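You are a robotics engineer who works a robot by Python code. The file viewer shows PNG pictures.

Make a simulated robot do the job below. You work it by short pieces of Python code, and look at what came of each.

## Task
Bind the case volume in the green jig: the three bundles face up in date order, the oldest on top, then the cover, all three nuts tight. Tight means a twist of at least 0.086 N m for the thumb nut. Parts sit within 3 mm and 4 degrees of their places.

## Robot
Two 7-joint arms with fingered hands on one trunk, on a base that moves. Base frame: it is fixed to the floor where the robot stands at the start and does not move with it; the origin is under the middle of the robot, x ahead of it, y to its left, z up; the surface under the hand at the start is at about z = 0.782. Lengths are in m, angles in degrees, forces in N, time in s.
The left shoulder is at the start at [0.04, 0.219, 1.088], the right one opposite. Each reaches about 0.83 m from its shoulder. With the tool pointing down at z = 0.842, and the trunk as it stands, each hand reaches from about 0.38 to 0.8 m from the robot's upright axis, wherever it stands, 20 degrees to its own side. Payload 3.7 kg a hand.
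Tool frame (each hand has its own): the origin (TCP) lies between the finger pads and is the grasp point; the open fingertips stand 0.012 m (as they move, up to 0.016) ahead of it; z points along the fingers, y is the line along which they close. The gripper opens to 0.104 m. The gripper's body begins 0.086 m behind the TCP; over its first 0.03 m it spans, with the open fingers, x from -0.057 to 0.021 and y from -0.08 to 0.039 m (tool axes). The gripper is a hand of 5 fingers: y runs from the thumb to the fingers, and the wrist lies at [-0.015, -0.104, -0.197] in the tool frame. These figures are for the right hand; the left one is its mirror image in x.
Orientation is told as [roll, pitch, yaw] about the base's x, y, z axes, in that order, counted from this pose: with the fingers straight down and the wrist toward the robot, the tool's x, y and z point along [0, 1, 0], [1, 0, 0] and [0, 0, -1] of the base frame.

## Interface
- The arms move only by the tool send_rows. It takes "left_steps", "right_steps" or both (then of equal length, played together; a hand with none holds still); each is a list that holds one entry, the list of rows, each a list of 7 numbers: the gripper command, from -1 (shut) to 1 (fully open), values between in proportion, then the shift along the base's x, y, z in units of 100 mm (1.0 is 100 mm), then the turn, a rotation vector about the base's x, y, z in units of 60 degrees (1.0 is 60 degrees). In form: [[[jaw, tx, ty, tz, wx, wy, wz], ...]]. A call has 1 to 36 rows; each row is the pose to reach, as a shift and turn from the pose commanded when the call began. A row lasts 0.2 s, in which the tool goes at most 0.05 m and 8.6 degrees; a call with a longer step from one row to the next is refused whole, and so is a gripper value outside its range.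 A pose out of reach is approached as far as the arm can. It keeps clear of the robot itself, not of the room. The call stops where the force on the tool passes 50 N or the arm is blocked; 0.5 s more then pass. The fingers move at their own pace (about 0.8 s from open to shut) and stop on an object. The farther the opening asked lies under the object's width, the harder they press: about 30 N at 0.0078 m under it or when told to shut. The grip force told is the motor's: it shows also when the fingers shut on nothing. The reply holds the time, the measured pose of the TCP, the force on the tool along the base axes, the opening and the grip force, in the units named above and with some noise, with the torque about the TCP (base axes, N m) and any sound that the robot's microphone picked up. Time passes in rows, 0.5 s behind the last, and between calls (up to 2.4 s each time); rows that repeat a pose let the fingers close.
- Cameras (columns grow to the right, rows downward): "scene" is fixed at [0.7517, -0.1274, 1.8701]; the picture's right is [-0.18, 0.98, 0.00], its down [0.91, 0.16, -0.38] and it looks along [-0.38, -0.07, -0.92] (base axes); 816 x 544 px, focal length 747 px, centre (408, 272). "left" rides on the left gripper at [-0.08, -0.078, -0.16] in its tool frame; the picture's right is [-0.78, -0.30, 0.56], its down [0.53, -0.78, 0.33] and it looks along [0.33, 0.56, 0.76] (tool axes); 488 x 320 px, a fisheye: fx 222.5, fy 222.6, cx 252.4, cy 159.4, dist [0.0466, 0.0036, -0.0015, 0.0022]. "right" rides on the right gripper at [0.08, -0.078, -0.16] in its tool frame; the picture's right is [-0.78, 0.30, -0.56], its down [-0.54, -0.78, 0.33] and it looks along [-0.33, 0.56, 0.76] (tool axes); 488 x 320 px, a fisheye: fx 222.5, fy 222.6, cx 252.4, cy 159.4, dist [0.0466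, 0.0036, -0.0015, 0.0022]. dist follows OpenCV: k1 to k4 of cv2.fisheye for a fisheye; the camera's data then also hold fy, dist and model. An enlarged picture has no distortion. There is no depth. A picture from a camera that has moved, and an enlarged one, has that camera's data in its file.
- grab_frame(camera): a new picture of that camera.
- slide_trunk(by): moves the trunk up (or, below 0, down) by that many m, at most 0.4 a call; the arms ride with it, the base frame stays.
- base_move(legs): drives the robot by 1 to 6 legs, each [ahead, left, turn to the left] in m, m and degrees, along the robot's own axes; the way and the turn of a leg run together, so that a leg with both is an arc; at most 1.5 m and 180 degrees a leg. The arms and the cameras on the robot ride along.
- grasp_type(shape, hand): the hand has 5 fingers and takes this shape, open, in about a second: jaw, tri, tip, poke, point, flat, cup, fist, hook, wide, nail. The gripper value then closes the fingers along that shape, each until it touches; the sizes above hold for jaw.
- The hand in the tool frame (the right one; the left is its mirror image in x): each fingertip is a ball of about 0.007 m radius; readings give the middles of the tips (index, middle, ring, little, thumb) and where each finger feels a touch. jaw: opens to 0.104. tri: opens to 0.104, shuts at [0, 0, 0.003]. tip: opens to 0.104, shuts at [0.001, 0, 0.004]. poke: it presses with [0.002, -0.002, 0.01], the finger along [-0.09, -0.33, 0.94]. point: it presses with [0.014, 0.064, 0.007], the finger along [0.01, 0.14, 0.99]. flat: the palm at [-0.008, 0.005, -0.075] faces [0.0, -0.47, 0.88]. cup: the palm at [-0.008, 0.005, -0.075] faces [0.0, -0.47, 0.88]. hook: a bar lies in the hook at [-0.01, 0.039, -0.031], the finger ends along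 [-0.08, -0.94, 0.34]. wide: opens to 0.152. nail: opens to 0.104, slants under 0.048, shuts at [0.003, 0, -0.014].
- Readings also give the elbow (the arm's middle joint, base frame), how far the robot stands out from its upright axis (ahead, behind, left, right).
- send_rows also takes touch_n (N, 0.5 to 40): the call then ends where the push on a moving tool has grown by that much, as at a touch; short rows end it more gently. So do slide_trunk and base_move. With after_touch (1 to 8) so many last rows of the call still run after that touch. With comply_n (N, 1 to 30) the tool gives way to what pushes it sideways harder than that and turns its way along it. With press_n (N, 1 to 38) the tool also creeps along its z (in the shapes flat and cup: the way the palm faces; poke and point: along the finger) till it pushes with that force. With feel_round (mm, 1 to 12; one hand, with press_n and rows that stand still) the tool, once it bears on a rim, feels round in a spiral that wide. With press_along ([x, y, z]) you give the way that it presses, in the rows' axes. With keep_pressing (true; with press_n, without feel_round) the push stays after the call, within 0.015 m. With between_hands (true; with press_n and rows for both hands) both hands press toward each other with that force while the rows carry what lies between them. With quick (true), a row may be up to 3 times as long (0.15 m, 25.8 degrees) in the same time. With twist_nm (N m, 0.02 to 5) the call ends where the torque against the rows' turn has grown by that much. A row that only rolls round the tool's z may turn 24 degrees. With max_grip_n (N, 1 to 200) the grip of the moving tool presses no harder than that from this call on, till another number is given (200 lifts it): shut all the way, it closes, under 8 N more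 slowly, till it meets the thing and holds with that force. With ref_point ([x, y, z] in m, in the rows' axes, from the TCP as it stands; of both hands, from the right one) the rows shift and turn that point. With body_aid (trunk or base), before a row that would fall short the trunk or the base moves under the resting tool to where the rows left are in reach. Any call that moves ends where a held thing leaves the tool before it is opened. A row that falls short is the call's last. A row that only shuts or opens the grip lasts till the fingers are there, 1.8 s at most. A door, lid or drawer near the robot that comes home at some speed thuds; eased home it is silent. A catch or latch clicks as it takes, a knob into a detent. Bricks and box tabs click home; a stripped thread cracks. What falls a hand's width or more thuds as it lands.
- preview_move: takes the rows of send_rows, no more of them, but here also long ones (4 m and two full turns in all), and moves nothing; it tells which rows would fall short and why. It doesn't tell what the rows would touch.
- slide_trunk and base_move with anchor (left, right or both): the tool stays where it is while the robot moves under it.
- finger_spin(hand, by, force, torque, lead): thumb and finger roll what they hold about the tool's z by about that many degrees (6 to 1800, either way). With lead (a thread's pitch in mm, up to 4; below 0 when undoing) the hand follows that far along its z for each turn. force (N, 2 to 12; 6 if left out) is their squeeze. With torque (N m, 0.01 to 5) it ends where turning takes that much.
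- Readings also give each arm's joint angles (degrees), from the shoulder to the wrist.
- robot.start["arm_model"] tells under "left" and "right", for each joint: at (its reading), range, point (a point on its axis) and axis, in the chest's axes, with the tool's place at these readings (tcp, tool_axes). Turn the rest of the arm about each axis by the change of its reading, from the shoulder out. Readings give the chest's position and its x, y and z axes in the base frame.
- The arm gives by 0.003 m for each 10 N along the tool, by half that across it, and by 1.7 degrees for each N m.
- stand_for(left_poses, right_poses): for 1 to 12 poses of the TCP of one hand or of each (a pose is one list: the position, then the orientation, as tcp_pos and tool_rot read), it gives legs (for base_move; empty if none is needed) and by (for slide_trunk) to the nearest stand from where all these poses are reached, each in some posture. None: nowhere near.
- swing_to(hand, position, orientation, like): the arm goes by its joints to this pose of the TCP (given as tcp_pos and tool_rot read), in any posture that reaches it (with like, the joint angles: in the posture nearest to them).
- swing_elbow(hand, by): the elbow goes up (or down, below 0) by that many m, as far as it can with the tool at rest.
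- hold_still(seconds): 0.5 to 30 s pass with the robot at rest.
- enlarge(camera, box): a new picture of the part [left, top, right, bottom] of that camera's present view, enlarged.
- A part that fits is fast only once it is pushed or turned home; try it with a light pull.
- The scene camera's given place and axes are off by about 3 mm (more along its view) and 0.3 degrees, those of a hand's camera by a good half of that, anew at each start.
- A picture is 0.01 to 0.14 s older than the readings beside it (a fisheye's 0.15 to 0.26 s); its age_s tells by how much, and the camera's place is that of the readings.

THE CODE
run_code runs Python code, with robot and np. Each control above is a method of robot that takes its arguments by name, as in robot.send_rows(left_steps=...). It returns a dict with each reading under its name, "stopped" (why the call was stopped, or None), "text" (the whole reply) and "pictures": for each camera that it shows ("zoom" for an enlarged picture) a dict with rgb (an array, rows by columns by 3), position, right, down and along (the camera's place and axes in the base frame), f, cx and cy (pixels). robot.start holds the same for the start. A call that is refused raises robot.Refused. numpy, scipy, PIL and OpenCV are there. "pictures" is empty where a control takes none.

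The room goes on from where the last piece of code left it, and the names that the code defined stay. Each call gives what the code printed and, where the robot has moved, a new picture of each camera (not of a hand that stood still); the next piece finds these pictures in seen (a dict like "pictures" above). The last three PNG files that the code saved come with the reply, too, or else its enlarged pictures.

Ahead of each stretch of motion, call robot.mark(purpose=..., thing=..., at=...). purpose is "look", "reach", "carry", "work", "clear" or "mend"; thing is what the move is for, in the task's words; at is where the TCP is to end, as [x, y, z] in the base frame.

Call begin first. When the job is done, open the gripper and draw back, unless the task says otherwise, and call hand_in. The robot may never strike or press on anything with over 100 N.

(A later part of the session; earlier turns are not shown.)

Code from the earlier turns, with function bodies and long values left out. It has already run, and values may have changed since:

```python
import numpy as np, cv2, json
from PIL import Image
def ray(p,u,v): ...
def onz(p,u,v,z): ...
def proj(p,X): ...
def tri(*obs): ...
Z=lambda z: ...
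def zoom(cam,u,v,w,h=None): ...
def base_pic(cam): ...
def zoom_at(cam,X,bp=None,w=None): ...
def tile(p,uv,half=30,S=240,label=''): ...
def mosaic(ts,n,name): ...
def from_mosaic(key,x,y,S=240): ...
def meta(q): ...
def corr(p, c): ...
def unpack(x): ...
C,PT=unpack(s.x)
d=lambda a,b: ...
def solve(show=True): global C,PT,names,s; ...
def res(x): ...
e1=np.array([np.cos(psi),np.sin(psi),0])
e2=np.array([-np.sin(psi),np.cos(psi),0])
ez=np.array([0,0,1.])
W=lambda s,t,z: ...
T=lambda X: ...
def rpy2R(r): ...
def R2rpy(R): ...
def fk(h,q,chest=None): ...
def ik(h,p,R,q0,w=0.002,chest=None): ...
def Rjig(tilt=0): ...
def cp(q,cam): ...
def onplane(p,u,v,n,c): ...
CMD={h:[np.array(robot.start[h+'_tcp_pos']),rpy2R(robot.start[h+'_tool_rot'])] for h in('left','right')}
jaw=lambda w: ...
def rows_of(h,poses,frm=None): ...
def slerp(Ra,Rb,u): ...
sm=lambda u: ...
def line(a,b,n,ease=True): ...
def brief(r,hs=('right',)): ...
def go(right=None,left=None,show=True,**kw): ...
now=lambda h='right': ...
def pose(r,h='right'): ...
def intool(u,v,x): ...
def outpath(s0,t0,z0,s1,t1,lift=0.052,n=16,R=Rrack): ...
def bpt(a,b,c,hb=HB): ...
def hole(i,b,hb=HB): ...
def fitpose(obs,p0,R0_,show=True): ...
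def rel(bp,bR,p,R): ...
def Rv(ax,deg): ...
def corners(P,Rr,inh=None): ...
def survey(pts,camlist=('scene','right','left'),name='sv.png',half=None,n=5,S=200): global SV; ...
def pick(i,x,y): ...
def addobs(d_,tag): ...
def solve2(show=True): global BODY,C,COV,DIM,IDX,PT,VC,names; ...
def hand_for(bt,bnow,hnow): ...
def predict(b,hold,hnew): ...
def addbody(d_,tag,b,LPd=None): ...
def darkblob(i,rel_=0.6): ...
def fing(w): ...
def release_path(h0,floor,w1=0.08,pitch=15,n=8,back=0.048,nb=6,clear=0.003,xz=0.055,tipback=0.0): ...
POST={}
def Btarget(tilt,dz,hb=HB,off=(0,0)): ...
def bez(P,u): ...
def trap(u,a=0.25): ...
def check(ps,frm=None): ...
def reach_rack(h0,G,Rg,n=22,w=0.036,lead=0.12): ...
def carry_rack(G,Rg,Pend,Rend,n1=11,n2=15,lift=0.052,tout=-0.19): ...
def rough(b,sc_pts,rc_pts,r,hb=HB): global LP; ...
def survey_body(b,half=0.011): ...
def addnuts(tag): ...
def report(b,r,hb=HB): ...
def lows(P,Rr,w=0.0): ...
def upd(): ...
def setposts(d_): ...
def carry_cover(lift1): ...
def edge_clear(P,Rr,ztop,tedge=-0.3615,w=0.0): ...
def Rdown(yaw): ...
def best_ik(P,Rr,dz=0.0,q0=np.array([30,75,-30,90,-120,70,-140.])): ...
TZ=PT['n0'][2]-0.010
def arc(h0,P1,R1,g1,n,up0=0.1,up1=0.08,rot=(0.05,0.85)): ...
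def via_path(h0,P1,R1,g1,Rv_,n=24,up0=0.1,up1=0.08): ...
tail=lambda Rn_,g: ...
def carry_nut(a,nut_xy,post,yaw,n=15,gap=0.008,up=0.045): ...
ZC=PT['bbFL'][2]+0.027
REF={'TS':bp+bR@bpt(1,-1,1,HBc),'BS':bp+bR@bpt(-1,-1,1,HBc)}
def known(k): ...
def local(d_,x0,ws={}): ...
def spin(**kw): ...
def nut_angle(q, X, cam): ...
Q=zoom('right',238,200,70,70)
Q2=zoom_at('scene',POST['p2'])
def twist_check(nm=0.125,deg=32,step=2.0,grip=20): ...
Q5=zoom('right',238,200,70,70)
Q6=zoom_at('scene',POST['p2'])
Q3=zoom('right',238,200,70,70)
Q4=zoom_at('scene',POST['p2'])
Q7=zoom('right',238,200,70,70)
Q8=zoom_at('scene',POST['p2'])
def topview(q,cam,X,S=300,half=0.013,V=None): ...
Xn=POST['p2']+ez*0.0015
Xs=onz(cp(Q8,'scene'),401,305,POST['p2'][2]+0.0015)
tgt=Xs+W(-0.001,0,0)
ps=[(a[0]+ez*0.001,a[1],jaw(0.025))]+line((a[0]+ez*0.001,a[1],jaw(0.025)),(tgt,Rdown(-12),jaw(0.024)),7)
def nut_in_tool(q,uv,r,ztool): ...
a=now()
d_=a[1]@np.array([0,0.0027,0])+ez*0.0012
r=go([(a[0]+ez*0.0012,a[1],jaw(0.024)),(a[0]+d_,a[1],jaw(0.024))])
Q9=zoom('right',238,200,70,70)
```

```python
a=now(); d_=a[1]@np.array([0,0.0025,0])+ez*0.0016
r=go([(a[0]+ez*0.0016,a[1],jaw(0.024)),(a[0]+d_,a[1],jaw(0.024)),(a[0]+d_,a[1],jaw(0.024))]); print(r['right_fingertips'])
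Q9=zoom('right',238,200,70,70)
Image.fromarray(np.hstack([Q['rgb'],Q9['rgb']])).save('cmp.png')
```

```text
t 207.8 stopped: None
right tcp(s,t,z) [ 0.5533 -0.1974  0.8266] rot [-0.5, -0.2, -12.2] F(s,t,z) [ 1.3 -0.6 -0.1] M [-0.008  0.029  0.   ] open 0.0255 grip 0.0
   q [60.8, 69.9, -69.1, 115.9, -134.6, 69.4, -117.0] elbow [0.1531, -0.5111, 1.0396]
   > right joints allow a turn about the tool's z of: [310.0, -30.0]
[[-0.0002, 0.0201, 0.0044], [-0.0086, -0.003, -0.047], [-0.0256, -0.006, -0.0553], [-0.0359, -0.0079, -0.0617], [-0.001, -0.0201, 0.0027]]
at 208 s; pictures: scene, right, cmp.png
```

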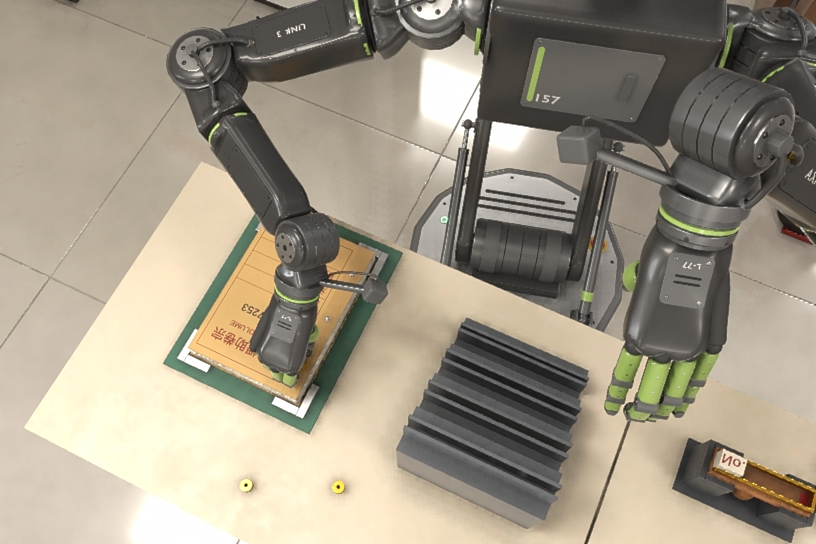

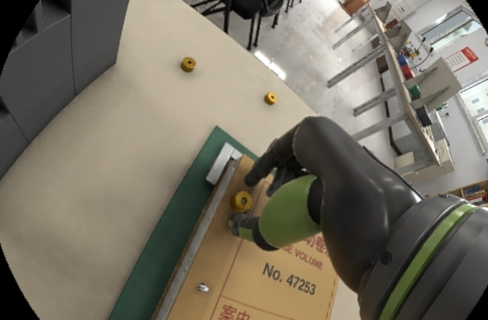

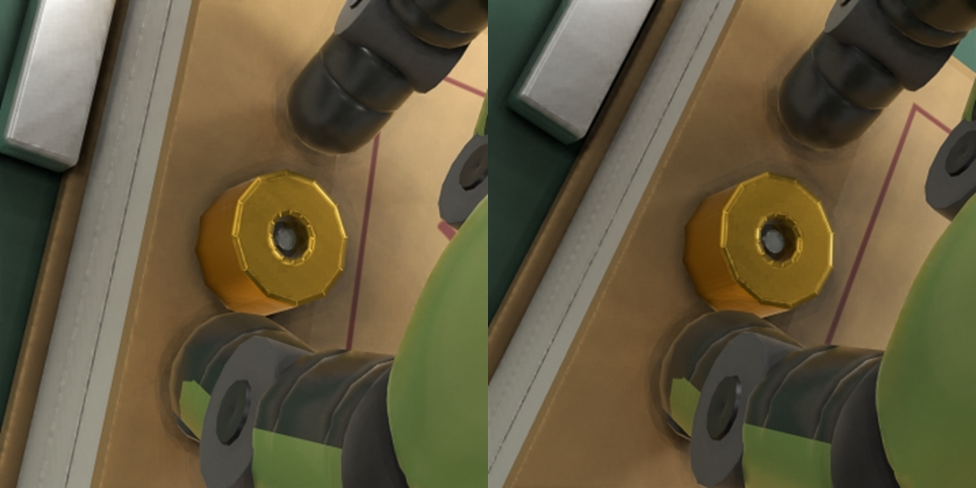

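```python
a=now(); r=go([(a[0]-ez*0.0006,a[1],a[2])],show=False)
r=spin(by=180,force=12,torque=0.14,lead=0.8)
Q10=zoom('right',238,200,70,70); Q11=zoom_at('scene',POST['p2'])
Image.fromarray(np.hstack([topview(Q9,'right',Xn),topview(Q10,'right',Xn),topview(Q11,'scene',Xn)])).save('cmp.png')
Image.fromarray(Q11['rgb']).save('q11.png')
```

```text
t 233.2 stopped: the twist at the wrist rose to the torque asked for
right tcp(s,t,z) [ 0.5534 -0.1972  0.8262] rot [0.6, -0.5, -51.9] F(s,t,z) [-0.4 -0.4  1.2] M [ 0.008 -0.029 -0.01 ] open 0.0197 grip 0.1
   q [61.1, 57.0, -67.4, 112.6, -142.3, 101.1, -80.8] elbow [0.2069, -0.4748, 1.0108]
   > left_mean force: [0.1, -0.01, -0.09]
   > right_mean force: [-0.69, -0.26, 0.99]
   > right_touch: [[0.004, 0.0172, 0.0116], -, -, -, [0.0007, -0.0215, 0.012]]
   > fingers rolled: 106.0
   > strokes: 4
   > stopped: the twist at the wrist rose to the torque asked for
[[0.001, 0.0162, 0.0043], [-0.0086, -0.0025, -0.0582], [-0.0252, -0.0042, -0.0658], [-0.0369, -0.0045, -0.0697], [-0.0032, -0.0174, 0.0033]]
at 233 s; pictures: scene, right, cmp.png, q11.png
```

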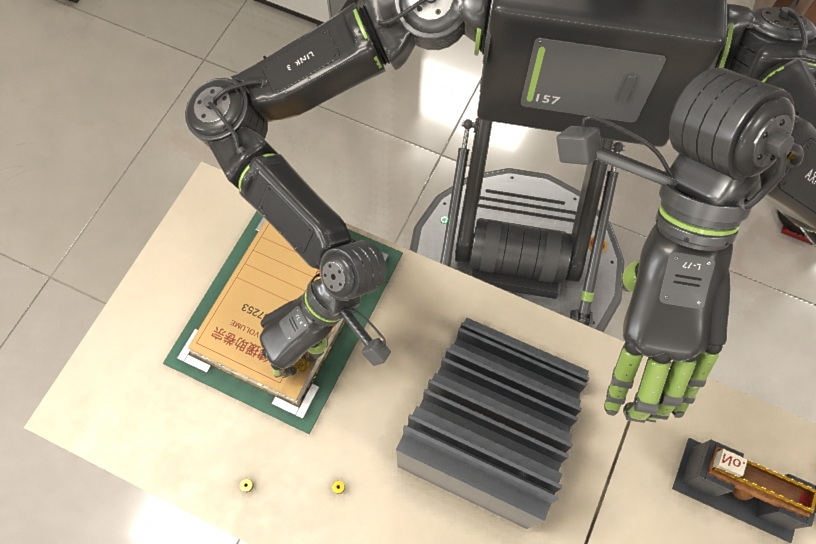

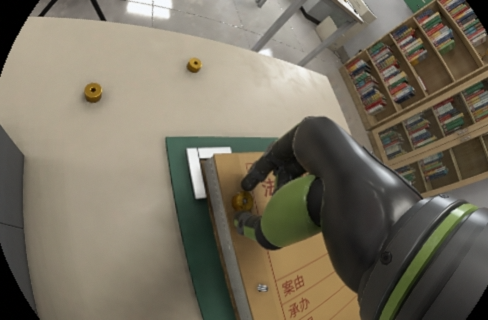

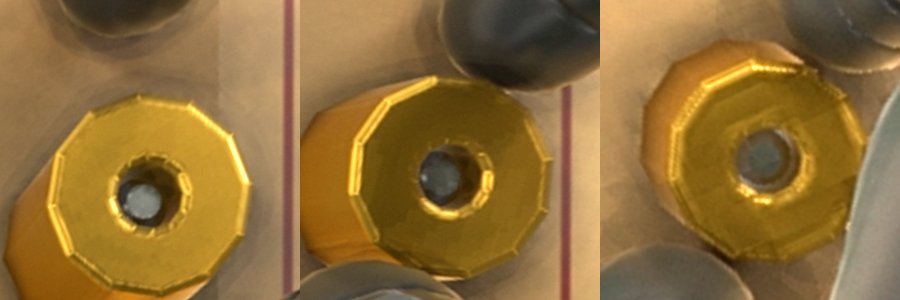

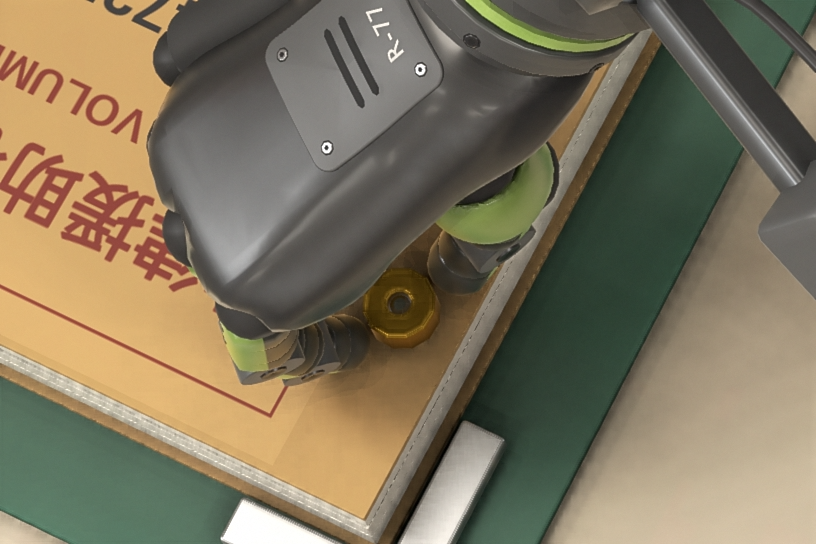

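```python
def cam_tool(q):
    # the hand camera's axes in the tool frame: fixed mount plus the fitted offset
    Rm=np.array([[-0.78,0.30,-0.56],[-0.54,-0.78,0.33],[-0.33,0.56,0.76]])
    p0=robot.start['pictures']['right']; Rt=rpy2R(robot.start['right_tool_rot'])
    m=dict(q); m['position']=np.array([0.08,-0.078,-0.16]); m['right'],m['down'],m['along']=[np.array(p0[k])@Rt for k in('right','down','along')]
    return corr(m,C['right'])
def nut_tool(q,uv,ztool): return onz(cam_tool(q),*uv,ztool)
NREF=nut_tool(Q9,(778-488,239),0.003); print('centred nut in tool',NREF)
def hole_centre(q,guess,rad=60):
    im=q['rgb'].astype(float); x0,y0=[int(a) for a in guess]
    t=im[y0-rad:y0+rad,x0-rad:x0+rad]; return t
def to_nut(a,nut,yaw,n=16,zend=0.0165,up0=0.05,up1=0.07):
    P1=nut.copy(); P1[2]=TZ+zend
    ps=[(a[0]+ez*0.004,a[1],a[2]),(a[0]+ez*0.013,a[1],jaw(0.028))]; s0=a[0]+ez*0.013
    for i in range(1,n+1):
        u=i/n; v=trap(u*0.9+0.1,0.3)-trap(0.1,0.3)*(1-u)
        ps.append((bez([s0,s0+ez*up0,P1+ez*up1,P1],v),slerp(a[1],Rdown(yaw),sm(u/0.8)),jaw(0.032)))
    return ps
ps=to_nut(now(),PT['n1'],-15,n=14,up0=0.035,up1=0.085); check(ps); print([T(q[0]).round(3).tolist() for q in ps])
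pr=robot.preview_move(right_steps=[rows_of('right',ps)]); print(pr['text'].split('\n')[0])
if 'every row' in pr['text']:
    robot.mark(purpose='reach',thing='second thumb nut',at=[float(x) for x in ps[-1][0]-ez*0.004])
    r=go(ps); print(r['right_fingertips'])
    Q=zoom('right',238,200,70,70); Q2=zoom_at('scene',PT['n1'])
```

```text
centred nut in tool [ 0.0008 -0.0016  0.003 ]
rows 16 max step 0.0254 4.93
[[0.553, -0.197, 0.83], [0.553, -0.197, 0.839], [0.554, -0.197, 0.843], [0.559, -0.197, 0.849], [0.57, -0.197, 0.855], [0.588, -0.196, 0.861], [0.61, -0.196, 0.864], [0.635, -0.195, 0.864], [0.66, -0.195, 0.861], [0.684, -0.194, 0.855], [0.705, -0.194, 0.845], [0.721, -0.193, 0.832], [0.73, -0.193, 0.819], [0.733, -0.193, 0.807], [0.734, -0.193, 0.8], [0.734, -0.193, 0.797]]
every row is in reach
t 236.9 stopped: None
right tcp(s,t,z) [ 0.7336 -0.1914  0.7958] rot [0.4, -0.1, -15.1] F(s,t,z) [ 0.1  0.2 -0.3] M [-0.017 -0.015  0.02 ] open 0.0331 grip 0.1
   q [67.5, 43.7, -67.3, 63.4, -129.3, 57.7, -141.6] elbow [0.2698, -0.4255, 1.0084]
   > right joints allow a turn about the tool's z of: [70.0, -20.0]
[[-0.0002, 0.0235, 0.0038], [-0.0076, -0.0051, -0.0467], [-0.0256, -0.0066, -0.0564], [-0.0362, -0.008, -0.062], [0.0001, -0.0245, 0.0031]]
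at 237 s; pictures: scene, right, 717_zoom.png, 719_zoom.png
```

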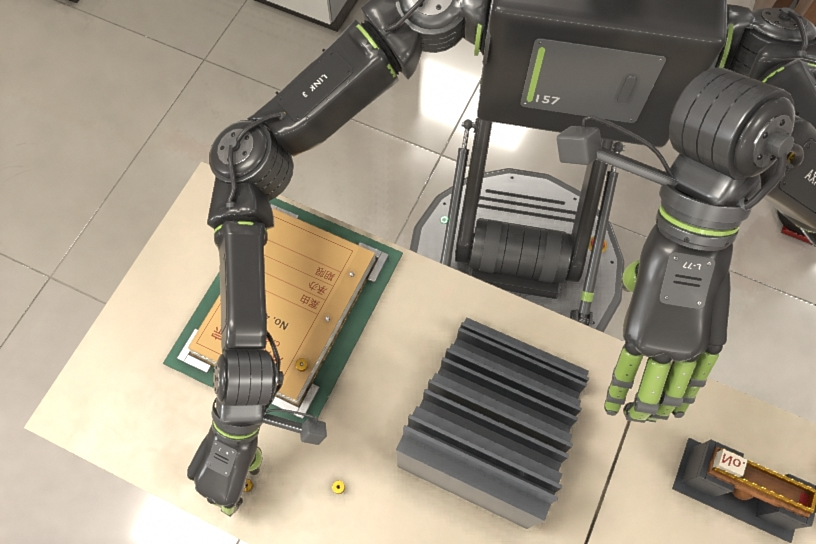

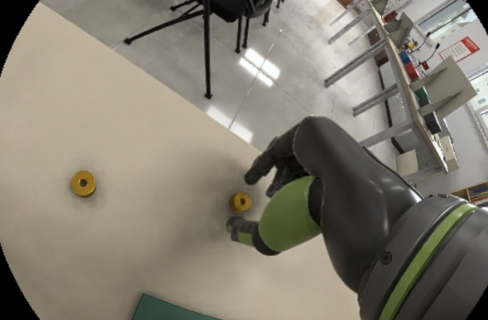

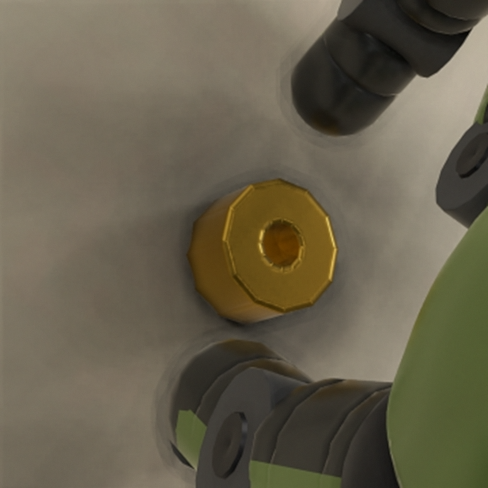

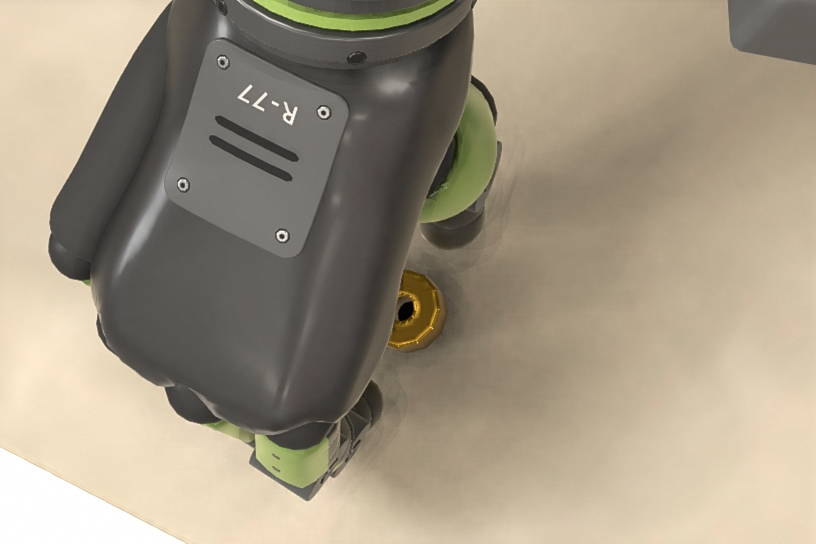

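```python
print('offset in tool mm',[(nut_tool(Q,(281,245),z)-NREF)*1000 for z in (0.0045,0.006)])
survey([('p0',POST['p0']),('p1',POST['p1']),('p2',POST['p2']),('TS',REF['TS']),('BS',REF['BS'])],camlist=('scene',),n=5,S=240,half=0.012)
```

```text
offset in tool mm [array([ 0.2135, -0.6853,  1.5   ]), array([-0.501 ,  0.0105,  3.    ])]
at 237 s; pictures: sv.png
```

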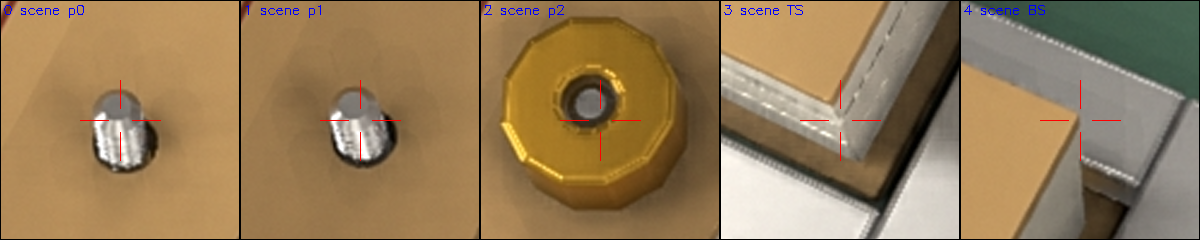

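```python
setposts({0:(116,105),1:(354,104),2:(591,103)})
for i,xy,k in((3,(834,103),'TS'),(4,(1079,116),'BS')):
    cam,_,q,u,v=pick(i,*xy); REF[k]=onz(cp(q,'scene'),u,v,ZC)
REF['k2']=POST['p2']+ez*0.0015
def pick_nut(d_=np.zeros(3)):
    a=now()
    ps=[(a[0]+d_-ez*k/1000,a[1],jaw(0.028)) for k in (1.5,2.8,4,5,6,7,8)]
    r=go(ps,touch_n=2.0)
    a=now(); r=go([(a[0],a[1],-1.0)]*2,max_grip_n=9); print(r['right_fingertips']); return r
r=pick_nut()
Q=zoom('right',238,200,70,70)
```

```text
p0 [-0.0607 -0.0716  0.    ]
p1 [-0.1117 -0.3223  0.    ]
p2 [-0.0261 -0.742   0.    ]
t 238.4 stopped: stopped in row 5 (right hand): the force on the tool changed by as much as was asked; the commanded pose now lies on the row's line, as far along as the tool got
right tcp(s,t,z) [ 0.7338 -0.1919  0.7918] rot [0.4, -0.1, -15.1] F(s,t,z) [0.4 0.5 0.2] M [-0.016 -0.056  0.   ] open 0.0297 grip 0.1
   q [67.2, 43.6, -67.3, 63.1, -129.4, 57.2, -141.5] elbow [0.2648, -0.4268, 1.0064]
   > right_touch: [[0.0026, 0.0225, 0.0125], -, -, -, -]
   > right joints allow a turn about the tool's z of: [70.0, -20.0]
   > stopped in row 5 (right hand): the force on the tool changed by as much as was asked; the commanded pose now lies on the row's line, as far along as the tool got
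t 240.1 stopped: None
right tcp(s,t,z) [ 0.7336 -0.192   0.7917] rot [0.4, -0.1, -15.1] F(s,t,z) [ 0.2 -0.6 -0.4] M [ 0.005 -0.019  0.01 ] open 0.0138 grip 8.5
   q [67.2, 43.6, -67.3, 63.1, -129.4, 57.2, -141.5] elbow [0.2644, -0.4251, 1.0064]
   > left_mean force: [-0.06, 0.24, -0.02]
   > right_mean force: [0.34, 0.01, 1.04]
   > right_touch: [[0.0004, 0.0071, 0.0045], -, -, -, [0.0011, -0.0108, 0.0031]]
   > right joints allow a turn about the tool's z of: [70.0, -20.0]
[[0.0009, 0.0114, 0.0042], [-0.0082, -0.0025, -0.0525], [-0.0251, -0.0071, -0.061], [-0.0362, -0.0083, -0.067], [-0.0006, -0.0165, 0.0037]]
at 240 s; pictures: scene, right, 729_zoom.png
```

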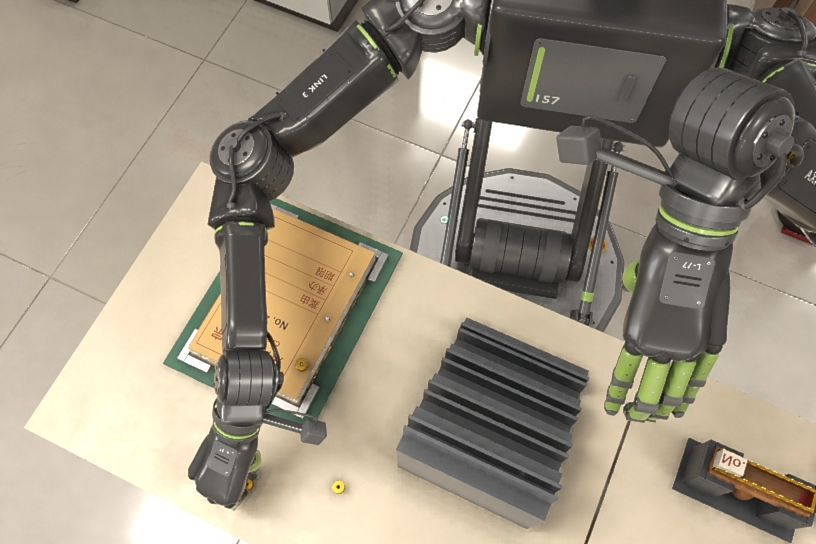

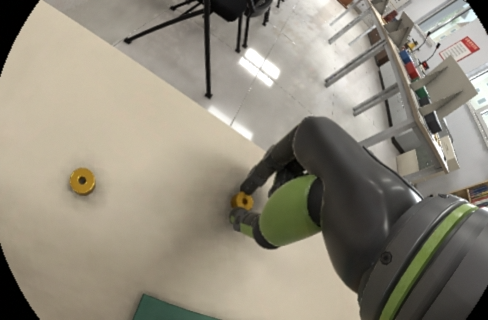

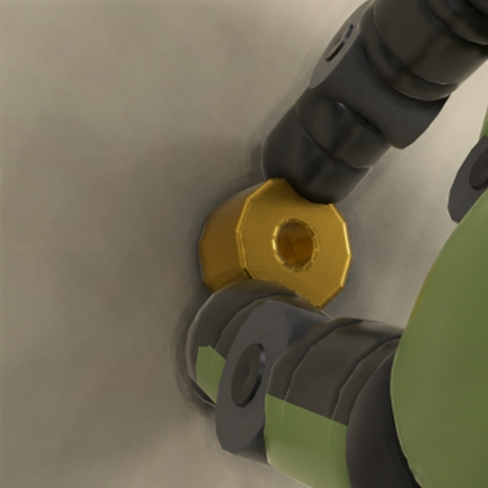

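```python
ps=carry_nut(now(),PT['n1'],POST['p1'],5,n=15,gap=0.007,up=0.04); check(ps); print([T(q[0]).round(3).tolist() for q in ps])
pr=robot.preview_move(right_steps=[rows_of('right',ps+[(ps[-1][0]-ez*0.016,Rdown(y),-1) for y in(5,-15,-35,-45)])]); print(pr['text'].split('\n')[0])
if 'every row' in pr['text']:
    robot.mark(purpose='carry',thing='second thumb nut',at=[float(x) for x in ps[-1][0]-ez*0.012])
    r=go(ps+[ps[-1]]*2); print(r['right_fingertips'])
    NUT=POST['p1']+ez*0.017
    survey([('nut',NUT),('TS',REF['TS']),('k2',REF['k2']),('p0',POST['p0']),('n2',PT['n2'])],n=5,S=240,half=0.014)
```

```text
rows 17 max step 0.0343 2.36
[[0.734, -0.192, 0.796], [0.734, -0.192, 0.804], [0.733, -0.192, 0.811], [0.727, -0.192, 0.82], [0.714, -0.192, 0.831], [0.692, -0.193, 0.842], [0.663, -0.193, 0.851], [0.631, -0.193, 0.857], [0.597, -0.194, 0.862], [0.563, -0.194, 0.864], [0.532, -0.195, 0.863], [0.506, -0.195, 0.86], [0.487, -0.195, 0.856], [0.478, -0.195, 0.85], [0.474, -0.196, 0.846], [0.473, -0.196, 0.843], [0.473, -0.196, 0.842]]
every row is in reach
t 244.1 stopped: None
right tcp(s,t,z) [ 0.4727 -0.1954  0.8422] rot [-0.4, 0.0, 4.8] F(s,t,z) [-0.3 -0.6 -0.4] M [-0.037  0.021  0.03 ] open 0.0145 grip 8.8
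   q [56.6, 83.2, -66.7, 131.1, -128.1, 59.6, -128.4] elbow [0.091, -0.5349, 1.0653]
   > left_mean force: [0.23, 0.1, 0.23]
   > right_mean force: [0.26, -0.19, -0.1]
   > right_touch: [[0.0, 0.0067, 0.0035], -, -, -, [0.0019, -0.0097, 0.0027]]
   > right joints allow a turn about the tool's z of: [320.0, -20.0]
[[0.0009, 0.0114, 0.0042], [-0.0079, -0.0017, -0.0594], [-0.0251, -0.003, -0.0656], [-0.037, -0.0058, -0.0695], [0.0025, -0.0147, 0.0021]]
at 244 s; pictures: scene, right, sv.png
```

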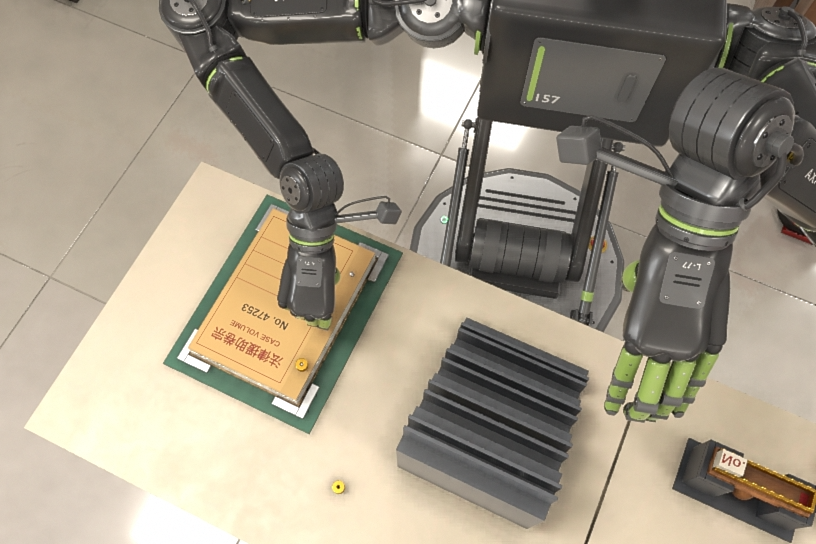

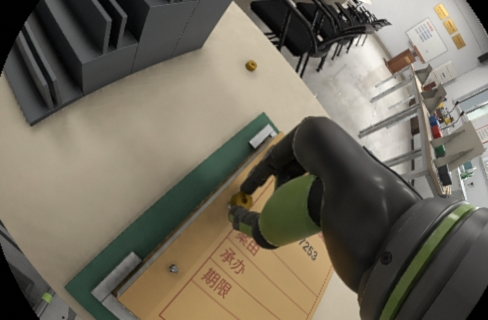

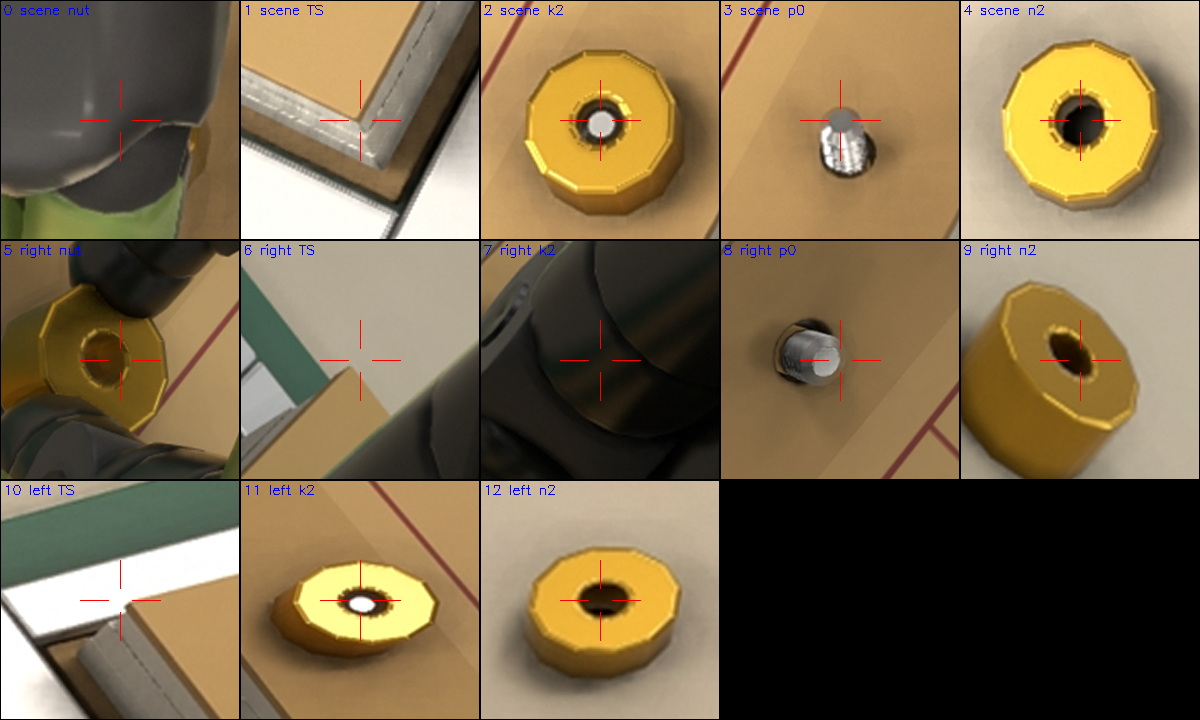

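```python
bl=cp(base_pic('left'),'left'); print(proj(bl,NUT),proj(bl,POST['p0']))
def left_edge(X,hs=(60,90,120,160)):
    u,v=proj(bl,X)[0]
    for h in hs:
        t=int(np.clip(v-h/2,0,320-h))
        q=robot.enlarge(camera='left',box=[476,t,488,t+h])['pictures']['zoom']; uv=proj(cp(q,'left'),X)[0]
        print(h,q['f'],uv)
        if 25<uv[0]<463 and 25<uv[1]<463: return q
Ql=left_edge(NUT)
def add_tile(cam,k,q,X,half=0.014,S=240):
    qc=cp(q,cam); uv=proj(qc,X)[0]; dist=np.linalg.norm(X-qc['position'])
    hf=half*np.linalg.norm(proj(qc,X+0.001*np.cross((X-qc['position'])/dist,qc['down']))[0]-uv)*1000
    SV.append((cam,k,q,uv,hf,S)); return tile(q,uv,hf,S,f'{len(SV)-1} {cam} {k}')
Q=zoom('right',238,200,70,70)
if Ql is not None: mosaic([add_tile('left','nut',Ql,NUT,half=0.02,S=480)],1,'lt.png')
Image.fromarray(Q['rgb']).save('q.png')
```

```text
[[492.18   189.0188]] [[500.752  224.7782]]
60 1174.1 [385.3085 242.5575]
at 244 s; pictures: lt.png, q.png
```

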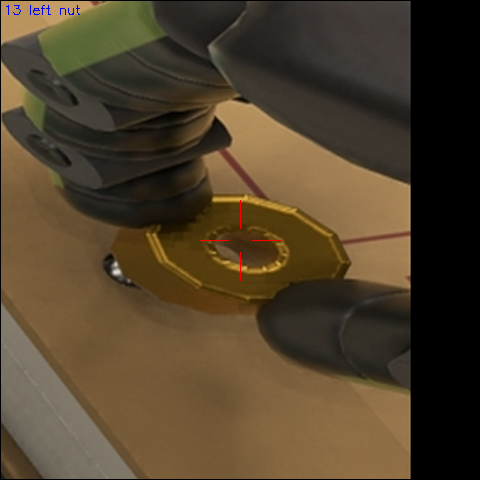

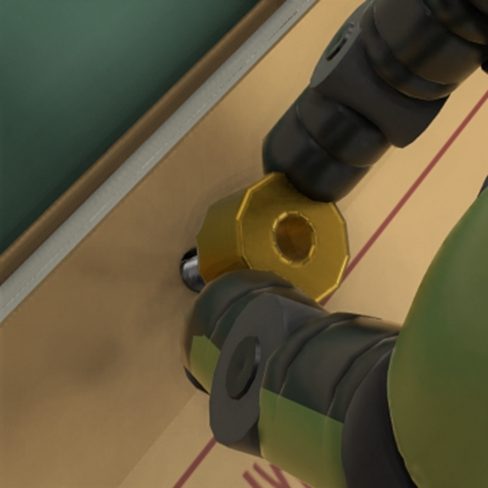

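```python
X=local({0:(124,124),5:(104,358),6:(350,367),8:(826,361),9:(1072,356),10:(129,604),11:(365,602),12:(604,599),13:(247,248)},NUT,{('scene','nut'):0.0008})
print('nut top minus post top mm',T(X-POST['p1'])*1000)
p,R=pose(r); print('nut top in tool',(X-p)@R, nut_tool(Q,(294,238),0.002))
```

```text
scene nut 0.68;   right nut 0.12;   right TS 0.47;   right p0 0.11;   right n2 0.3;   left TS 0.45;   left k2 0.28;   left n2 0.25;   left nut 0.14;
sd mm [0.3249 0.3637 0.8013]
nut top minus post top mm [-0.2743  0.8003 17.6973]
nut top in tool [-0.0002 -0.0002  0.001 ] [ 0.0008 -0.0016  0.002 ]
at 244 s; pictures: none, as the robot has not moved
```

```python
def seat_nut(X,post):
    a=now(); off=(post-X); h=(X[2]-post[2])*1000-4.9; off[2]=0; zh=r['right_tcp_pos'][2]
    ds=[2,4.2]+list(np.arange(6.2,h-2.0,1.8))+list(np.arange(h-1.5,h+3.1,0.9))
    ps=[(a[0]+off*min(1,(i+1)/2)-ez*d_/1000,a[1],-1.0) for i,d_ in enumerate(ds)]
    rr=go(ps,touch_n=2.5); print('expected',round(h,1),'went down mm',(zh-rr['right_tcp_pos'][2])*1000,rr['right_fingertips']); return rr
r=seat_nut(X,POST['p1'])
NUT=POST['p1']+ez*0.005
survey([('nut',NUT),('TS',REF['TS']),('k2',REF['k2']),('p0',POST['p0']),('n2',PT['n2'])],n=5,S=240,half=0.014)
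bl=cp(base_pic('left'),'left'); Ql=left_edge(NUT); mosaic([add_tile('left','nut',Ql,NUT,half=0.02,S=480)],1,'lt.png')
```

```text
t 246.6 stopped: stopped in row 10 (right hand): the force on the tool changed by as much as was asked; the commanded pose now lies on the row's line, as far along as the tool got
right tcp(s,t,z) [ 0.4729 -0.1953  0.8295] rot [-0.4, 0.0, 4.8] F(s,t,z) [ 0.8  1.3 -1. ] M [-0.002 -0.032 -0.01 ] open 0.0126 grip 9.5
   q [54.9, 82.9, -67.6, 130.5, -130.5, 58.0, -127.4] elbow [0.0919, -0.5333, 1.0661]
   > right_touch: [[-0.0003, 0.0085, 0.0038], -, -, -, [0.0011, -0.0095, 0.0029]]
   > right joints allow a turn about the tool's z of: [320.0, -20.0]
   > stopped in row 10 (right hand): the force on the tool changed by as much as was asked; the commanded pose now lies on the row's line, as far along as the tool got
expected 12.8 went down mm 12.699999999999934 [[0.0012, 0.0125, 0.0043], [-0.0079, -0.0017, -0.0594], [-0.0251, -0.003, -0.0656], [-0.037, -0.0058, -0.0695], [0.0002, -0.0142, 0.003]]
60 1171.0 [354.4878 242.4315]
at 247 s; pictures: scene, right, sv.png, lt.png
```

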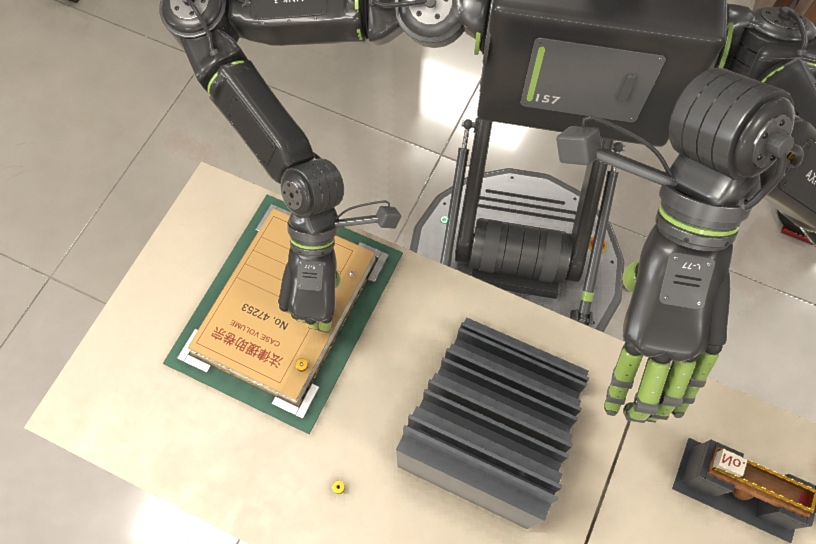

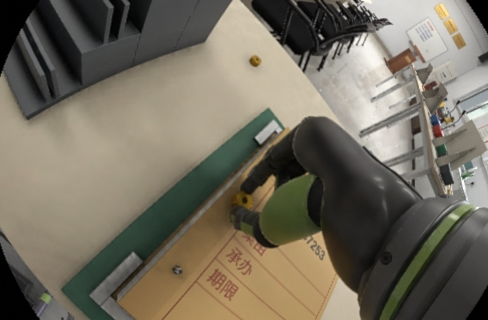

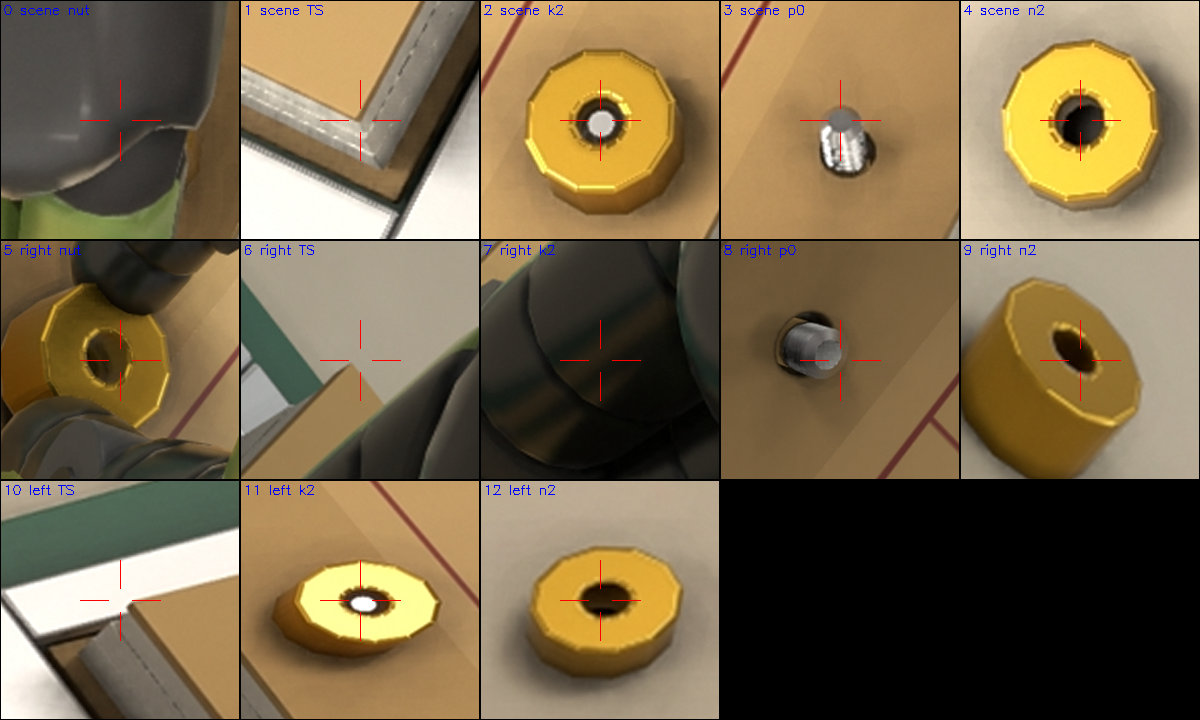

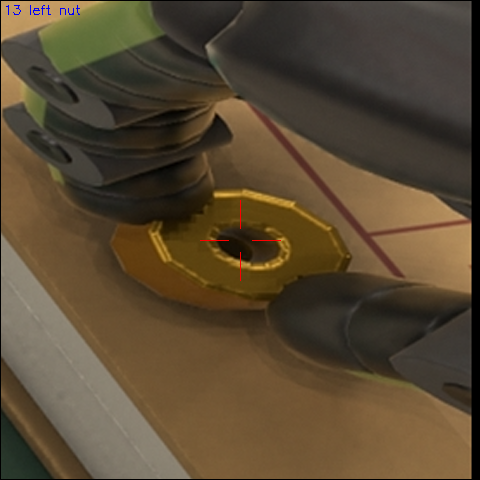

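```python
robot.mark(purpose='work',thing='thumb nut on the middle post',at=[float(x) for x in CMD['right'][0]-ez*0.003])
a=now(); r=go([(a[0]-ez*0.0005,a[1],jaw(0.021))],max_grip_n=200,show=False)
r=spin(by=1800,force=10,torque=0.14,lead=0.8)
Q=zoom('right',238,200,70,70); Q2=zoom_at('scene',POST['p1'])
```

```text
t 309.5 stopped: None
right tcp(s,t,z) [ 0.4732 -0.1969  0.8259] rot [-0.3, 0.0, 5.0] F(s,t,z) [ 0.   0.  -0.1] M [ 0.026  0.017 -0.01 ] open 0.0213 grip 0.0
   q [54.6, 82.9, -67.9, 130.2, -130.8, 57.4, -127.5] elbow [0.0921, -0.5338, 1.0657]
   > left_mean force: [-0.21, -0.05, 0.05]
   > right_mean force: [0.92, 0.11, 0.02]
   > fingers rolled: 1387.0
   > strokes: 30
[[0.0009, 0.016, 0.0044], [-0.0077, -0.0028, -0.0512], [-0.025, -0.0057, -0.0582], [-0.0369, -0.0074, -0.0649], [0.0012, -0.0187, 0.0035]]
at 310 s; pictures: scene, right, 775_zoom.png, 777_zoom.png
```

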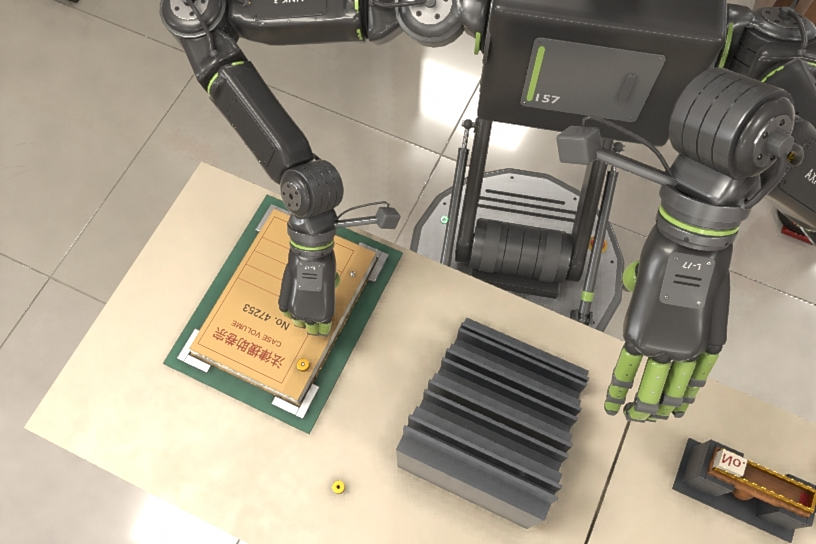

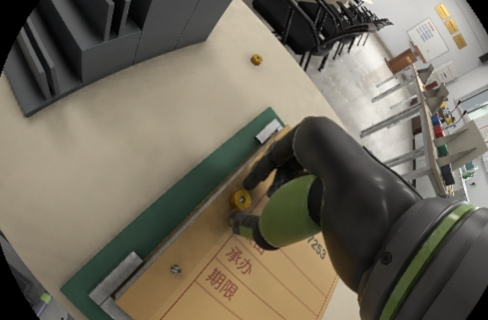

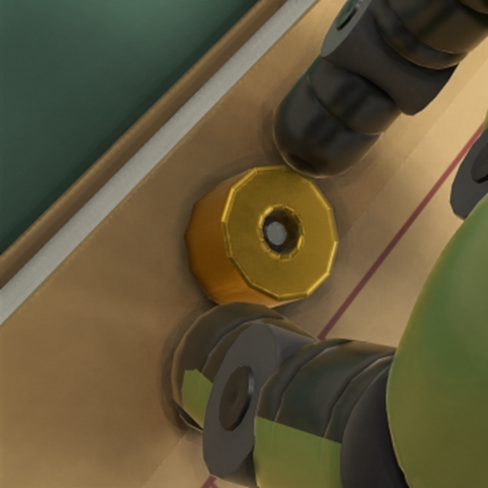

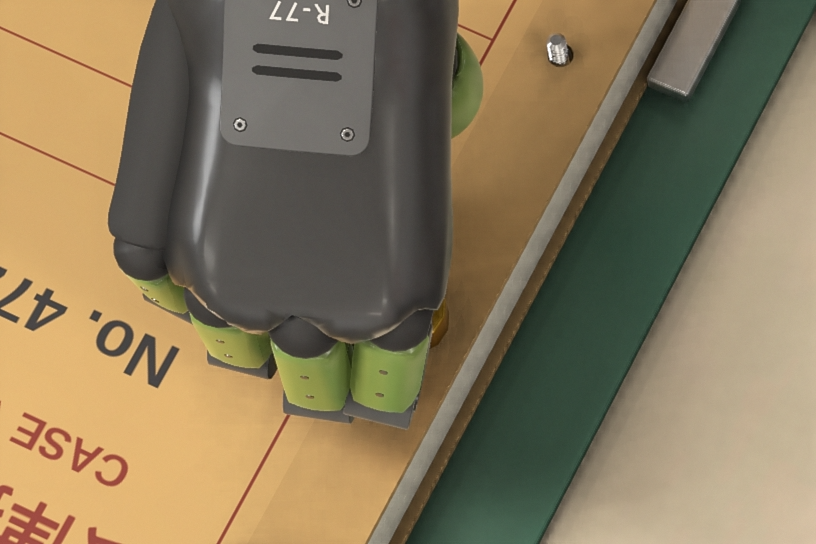

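```python
d_=nut_tool(Q,(281,232),0.003)-NREF; print(d_*1000)
a=now(); dd_=a[1]@np.array([d_[0],d_[1],0])
r=go([(a[0]+dd_,a[1],jaw(0.0245))],show=False)
r=spin(by=540,force=12,torque=0.14,lead=0.8)
Q10=zoom('right',238,200,70,70); Q11=zoom_at('scene',POST['p1'])
```

```text
[1.5668 0.1955 0.    ]
t 345.2 stopped: the twist at the wrist rose to the torque asked for
right tcp(s,t,z) [ 0.4789 -0.1985  0.8334] rot [0.2, 0.0, -111.7] F(s,t,z) [-1.2 -0.4 -0.1] M [ 0.005 -0.019  0.   ] open 0.0125 grip 0.1
   q [90.5, 48.2, -102.5, 106.1, -100.1, 114.7, -10.9] elbow [0.2661, -0.4431, 1.0896]
   > left_mean force: [0.02, 0.23, 0.0]
   > right_mean force: [0.41, 0.04, 0.7]
   > fingers rolled: 390.0
   > strokes: 8
   > stopped: the twist at the wrist rose to the torque asked for
[[0.0005, 0.0137, 0.0042], [-0.0089, -0.0038, -0.0464], [-0.0242, -0.0072, -0.055], [-0.0356, -0.0083, -0.0618], [0.0002, -0.0163, 0.0026]]
at 345 s; pictures: scene, right, 781_zoom.png, 783_zoom.png
```

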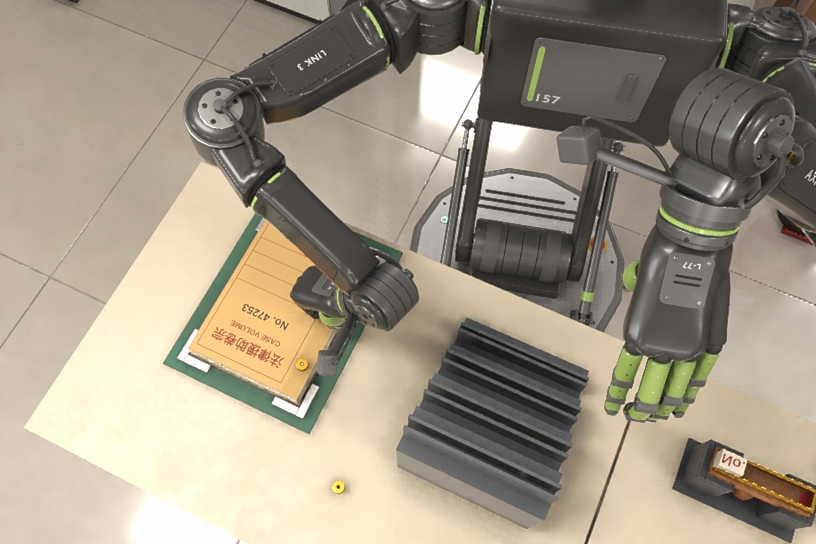

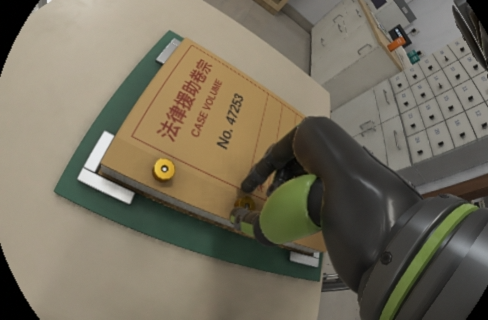

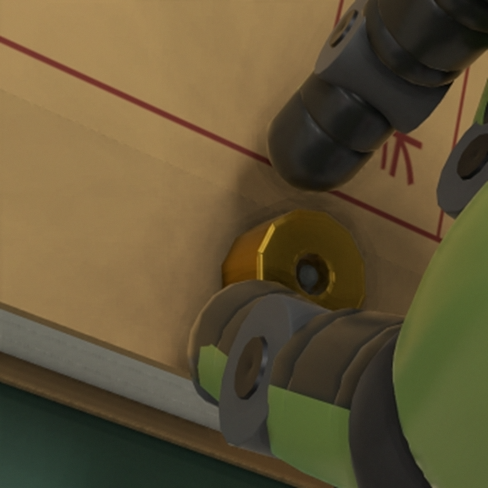

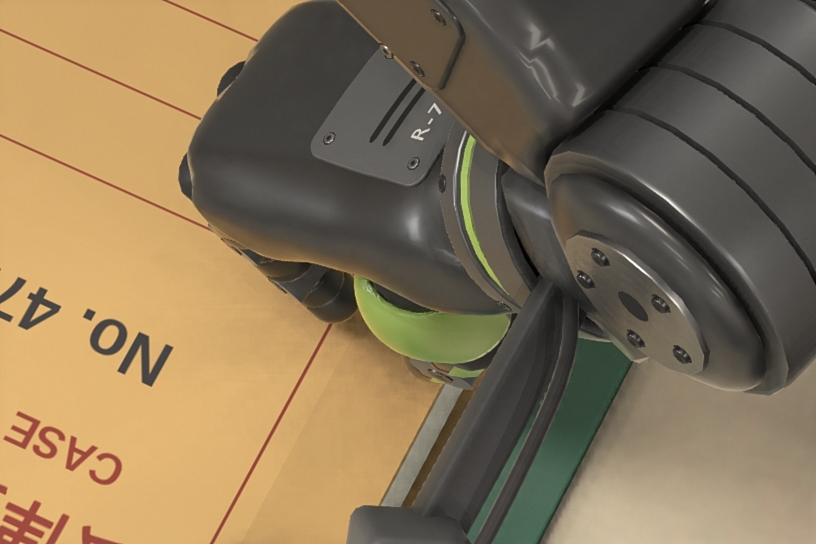

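```python
def find_nut_scene(X):
    # centre of the post tip seen in a seated nut's hole
    q=zoom_at('scene',X); qc=cp(q,'scene'); im=topview(q,'scene',X,S=300,half=0.015).astype(float)
    return q,im.astype(np.uint8)
survey([('p2',POST['p2']),('TS',REF['TS'])],camlist=('scene',),n=2,S=300,half=0.012)
```

```text
at 345 s; pictures: sv.png
```

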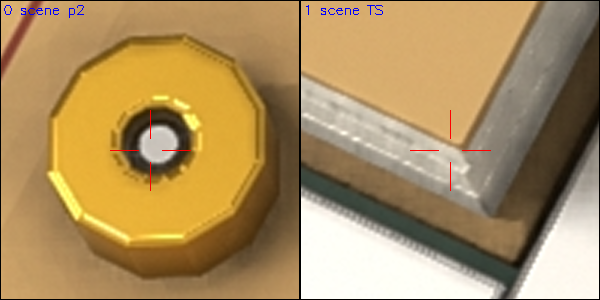

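```python
cam,_,q,u,v=pick(0,159,144); dP=onz(cp(q,'scene'),u,v,POST['p2'][2])-POST['p2']; print(T(dP)*1000)
a=now(); tgt=W(0.4729,-0.1955,0.829)+dP*0.7
ps=[(a[0],a[1],jaw(0.032))]
n=11
for i in range(1,n+1):
    P=a[0]+(tgt-a[0])*sm(i/5); P[2]=a[0][2]+(tgt[2]-a[0][2])*sm((i-4)/7)
    ps.append((P,slerp(a[1],Rdown(0),trap(i/n)),jaw(0.032 if i<8 else 0.027)))
check(ps)
pr=robot.preview_move(right_steps=[rows_of('right',ps)]); print(pr['text'].split('\n')[0])
if 'every row' in pr['text']:
    robot.mark(purpose='mend',thing='thumb nut on the middle post',at=[float(x) for x in tgt-ez*0.003])
    r=go(ps); print(r['right_fingertips'])
    Q=zoom('right',238,200,70,70)
```

```text
[-0.7446  0.4183  0.    ]
rows 12 max step 0.0022 13.54
every row is in reach
Traceback (most recent call last):
  File "code103", line 13, in <module>
    r=go(ps); print(r['right_fingertips'])
  File "code13", line 16, in go
    r=robot.send_rows(**a,**kw); LAST['r']=r
Refused: row 4 steps farther than a row can; nothing moved
at 345 s; pictures: scene
```

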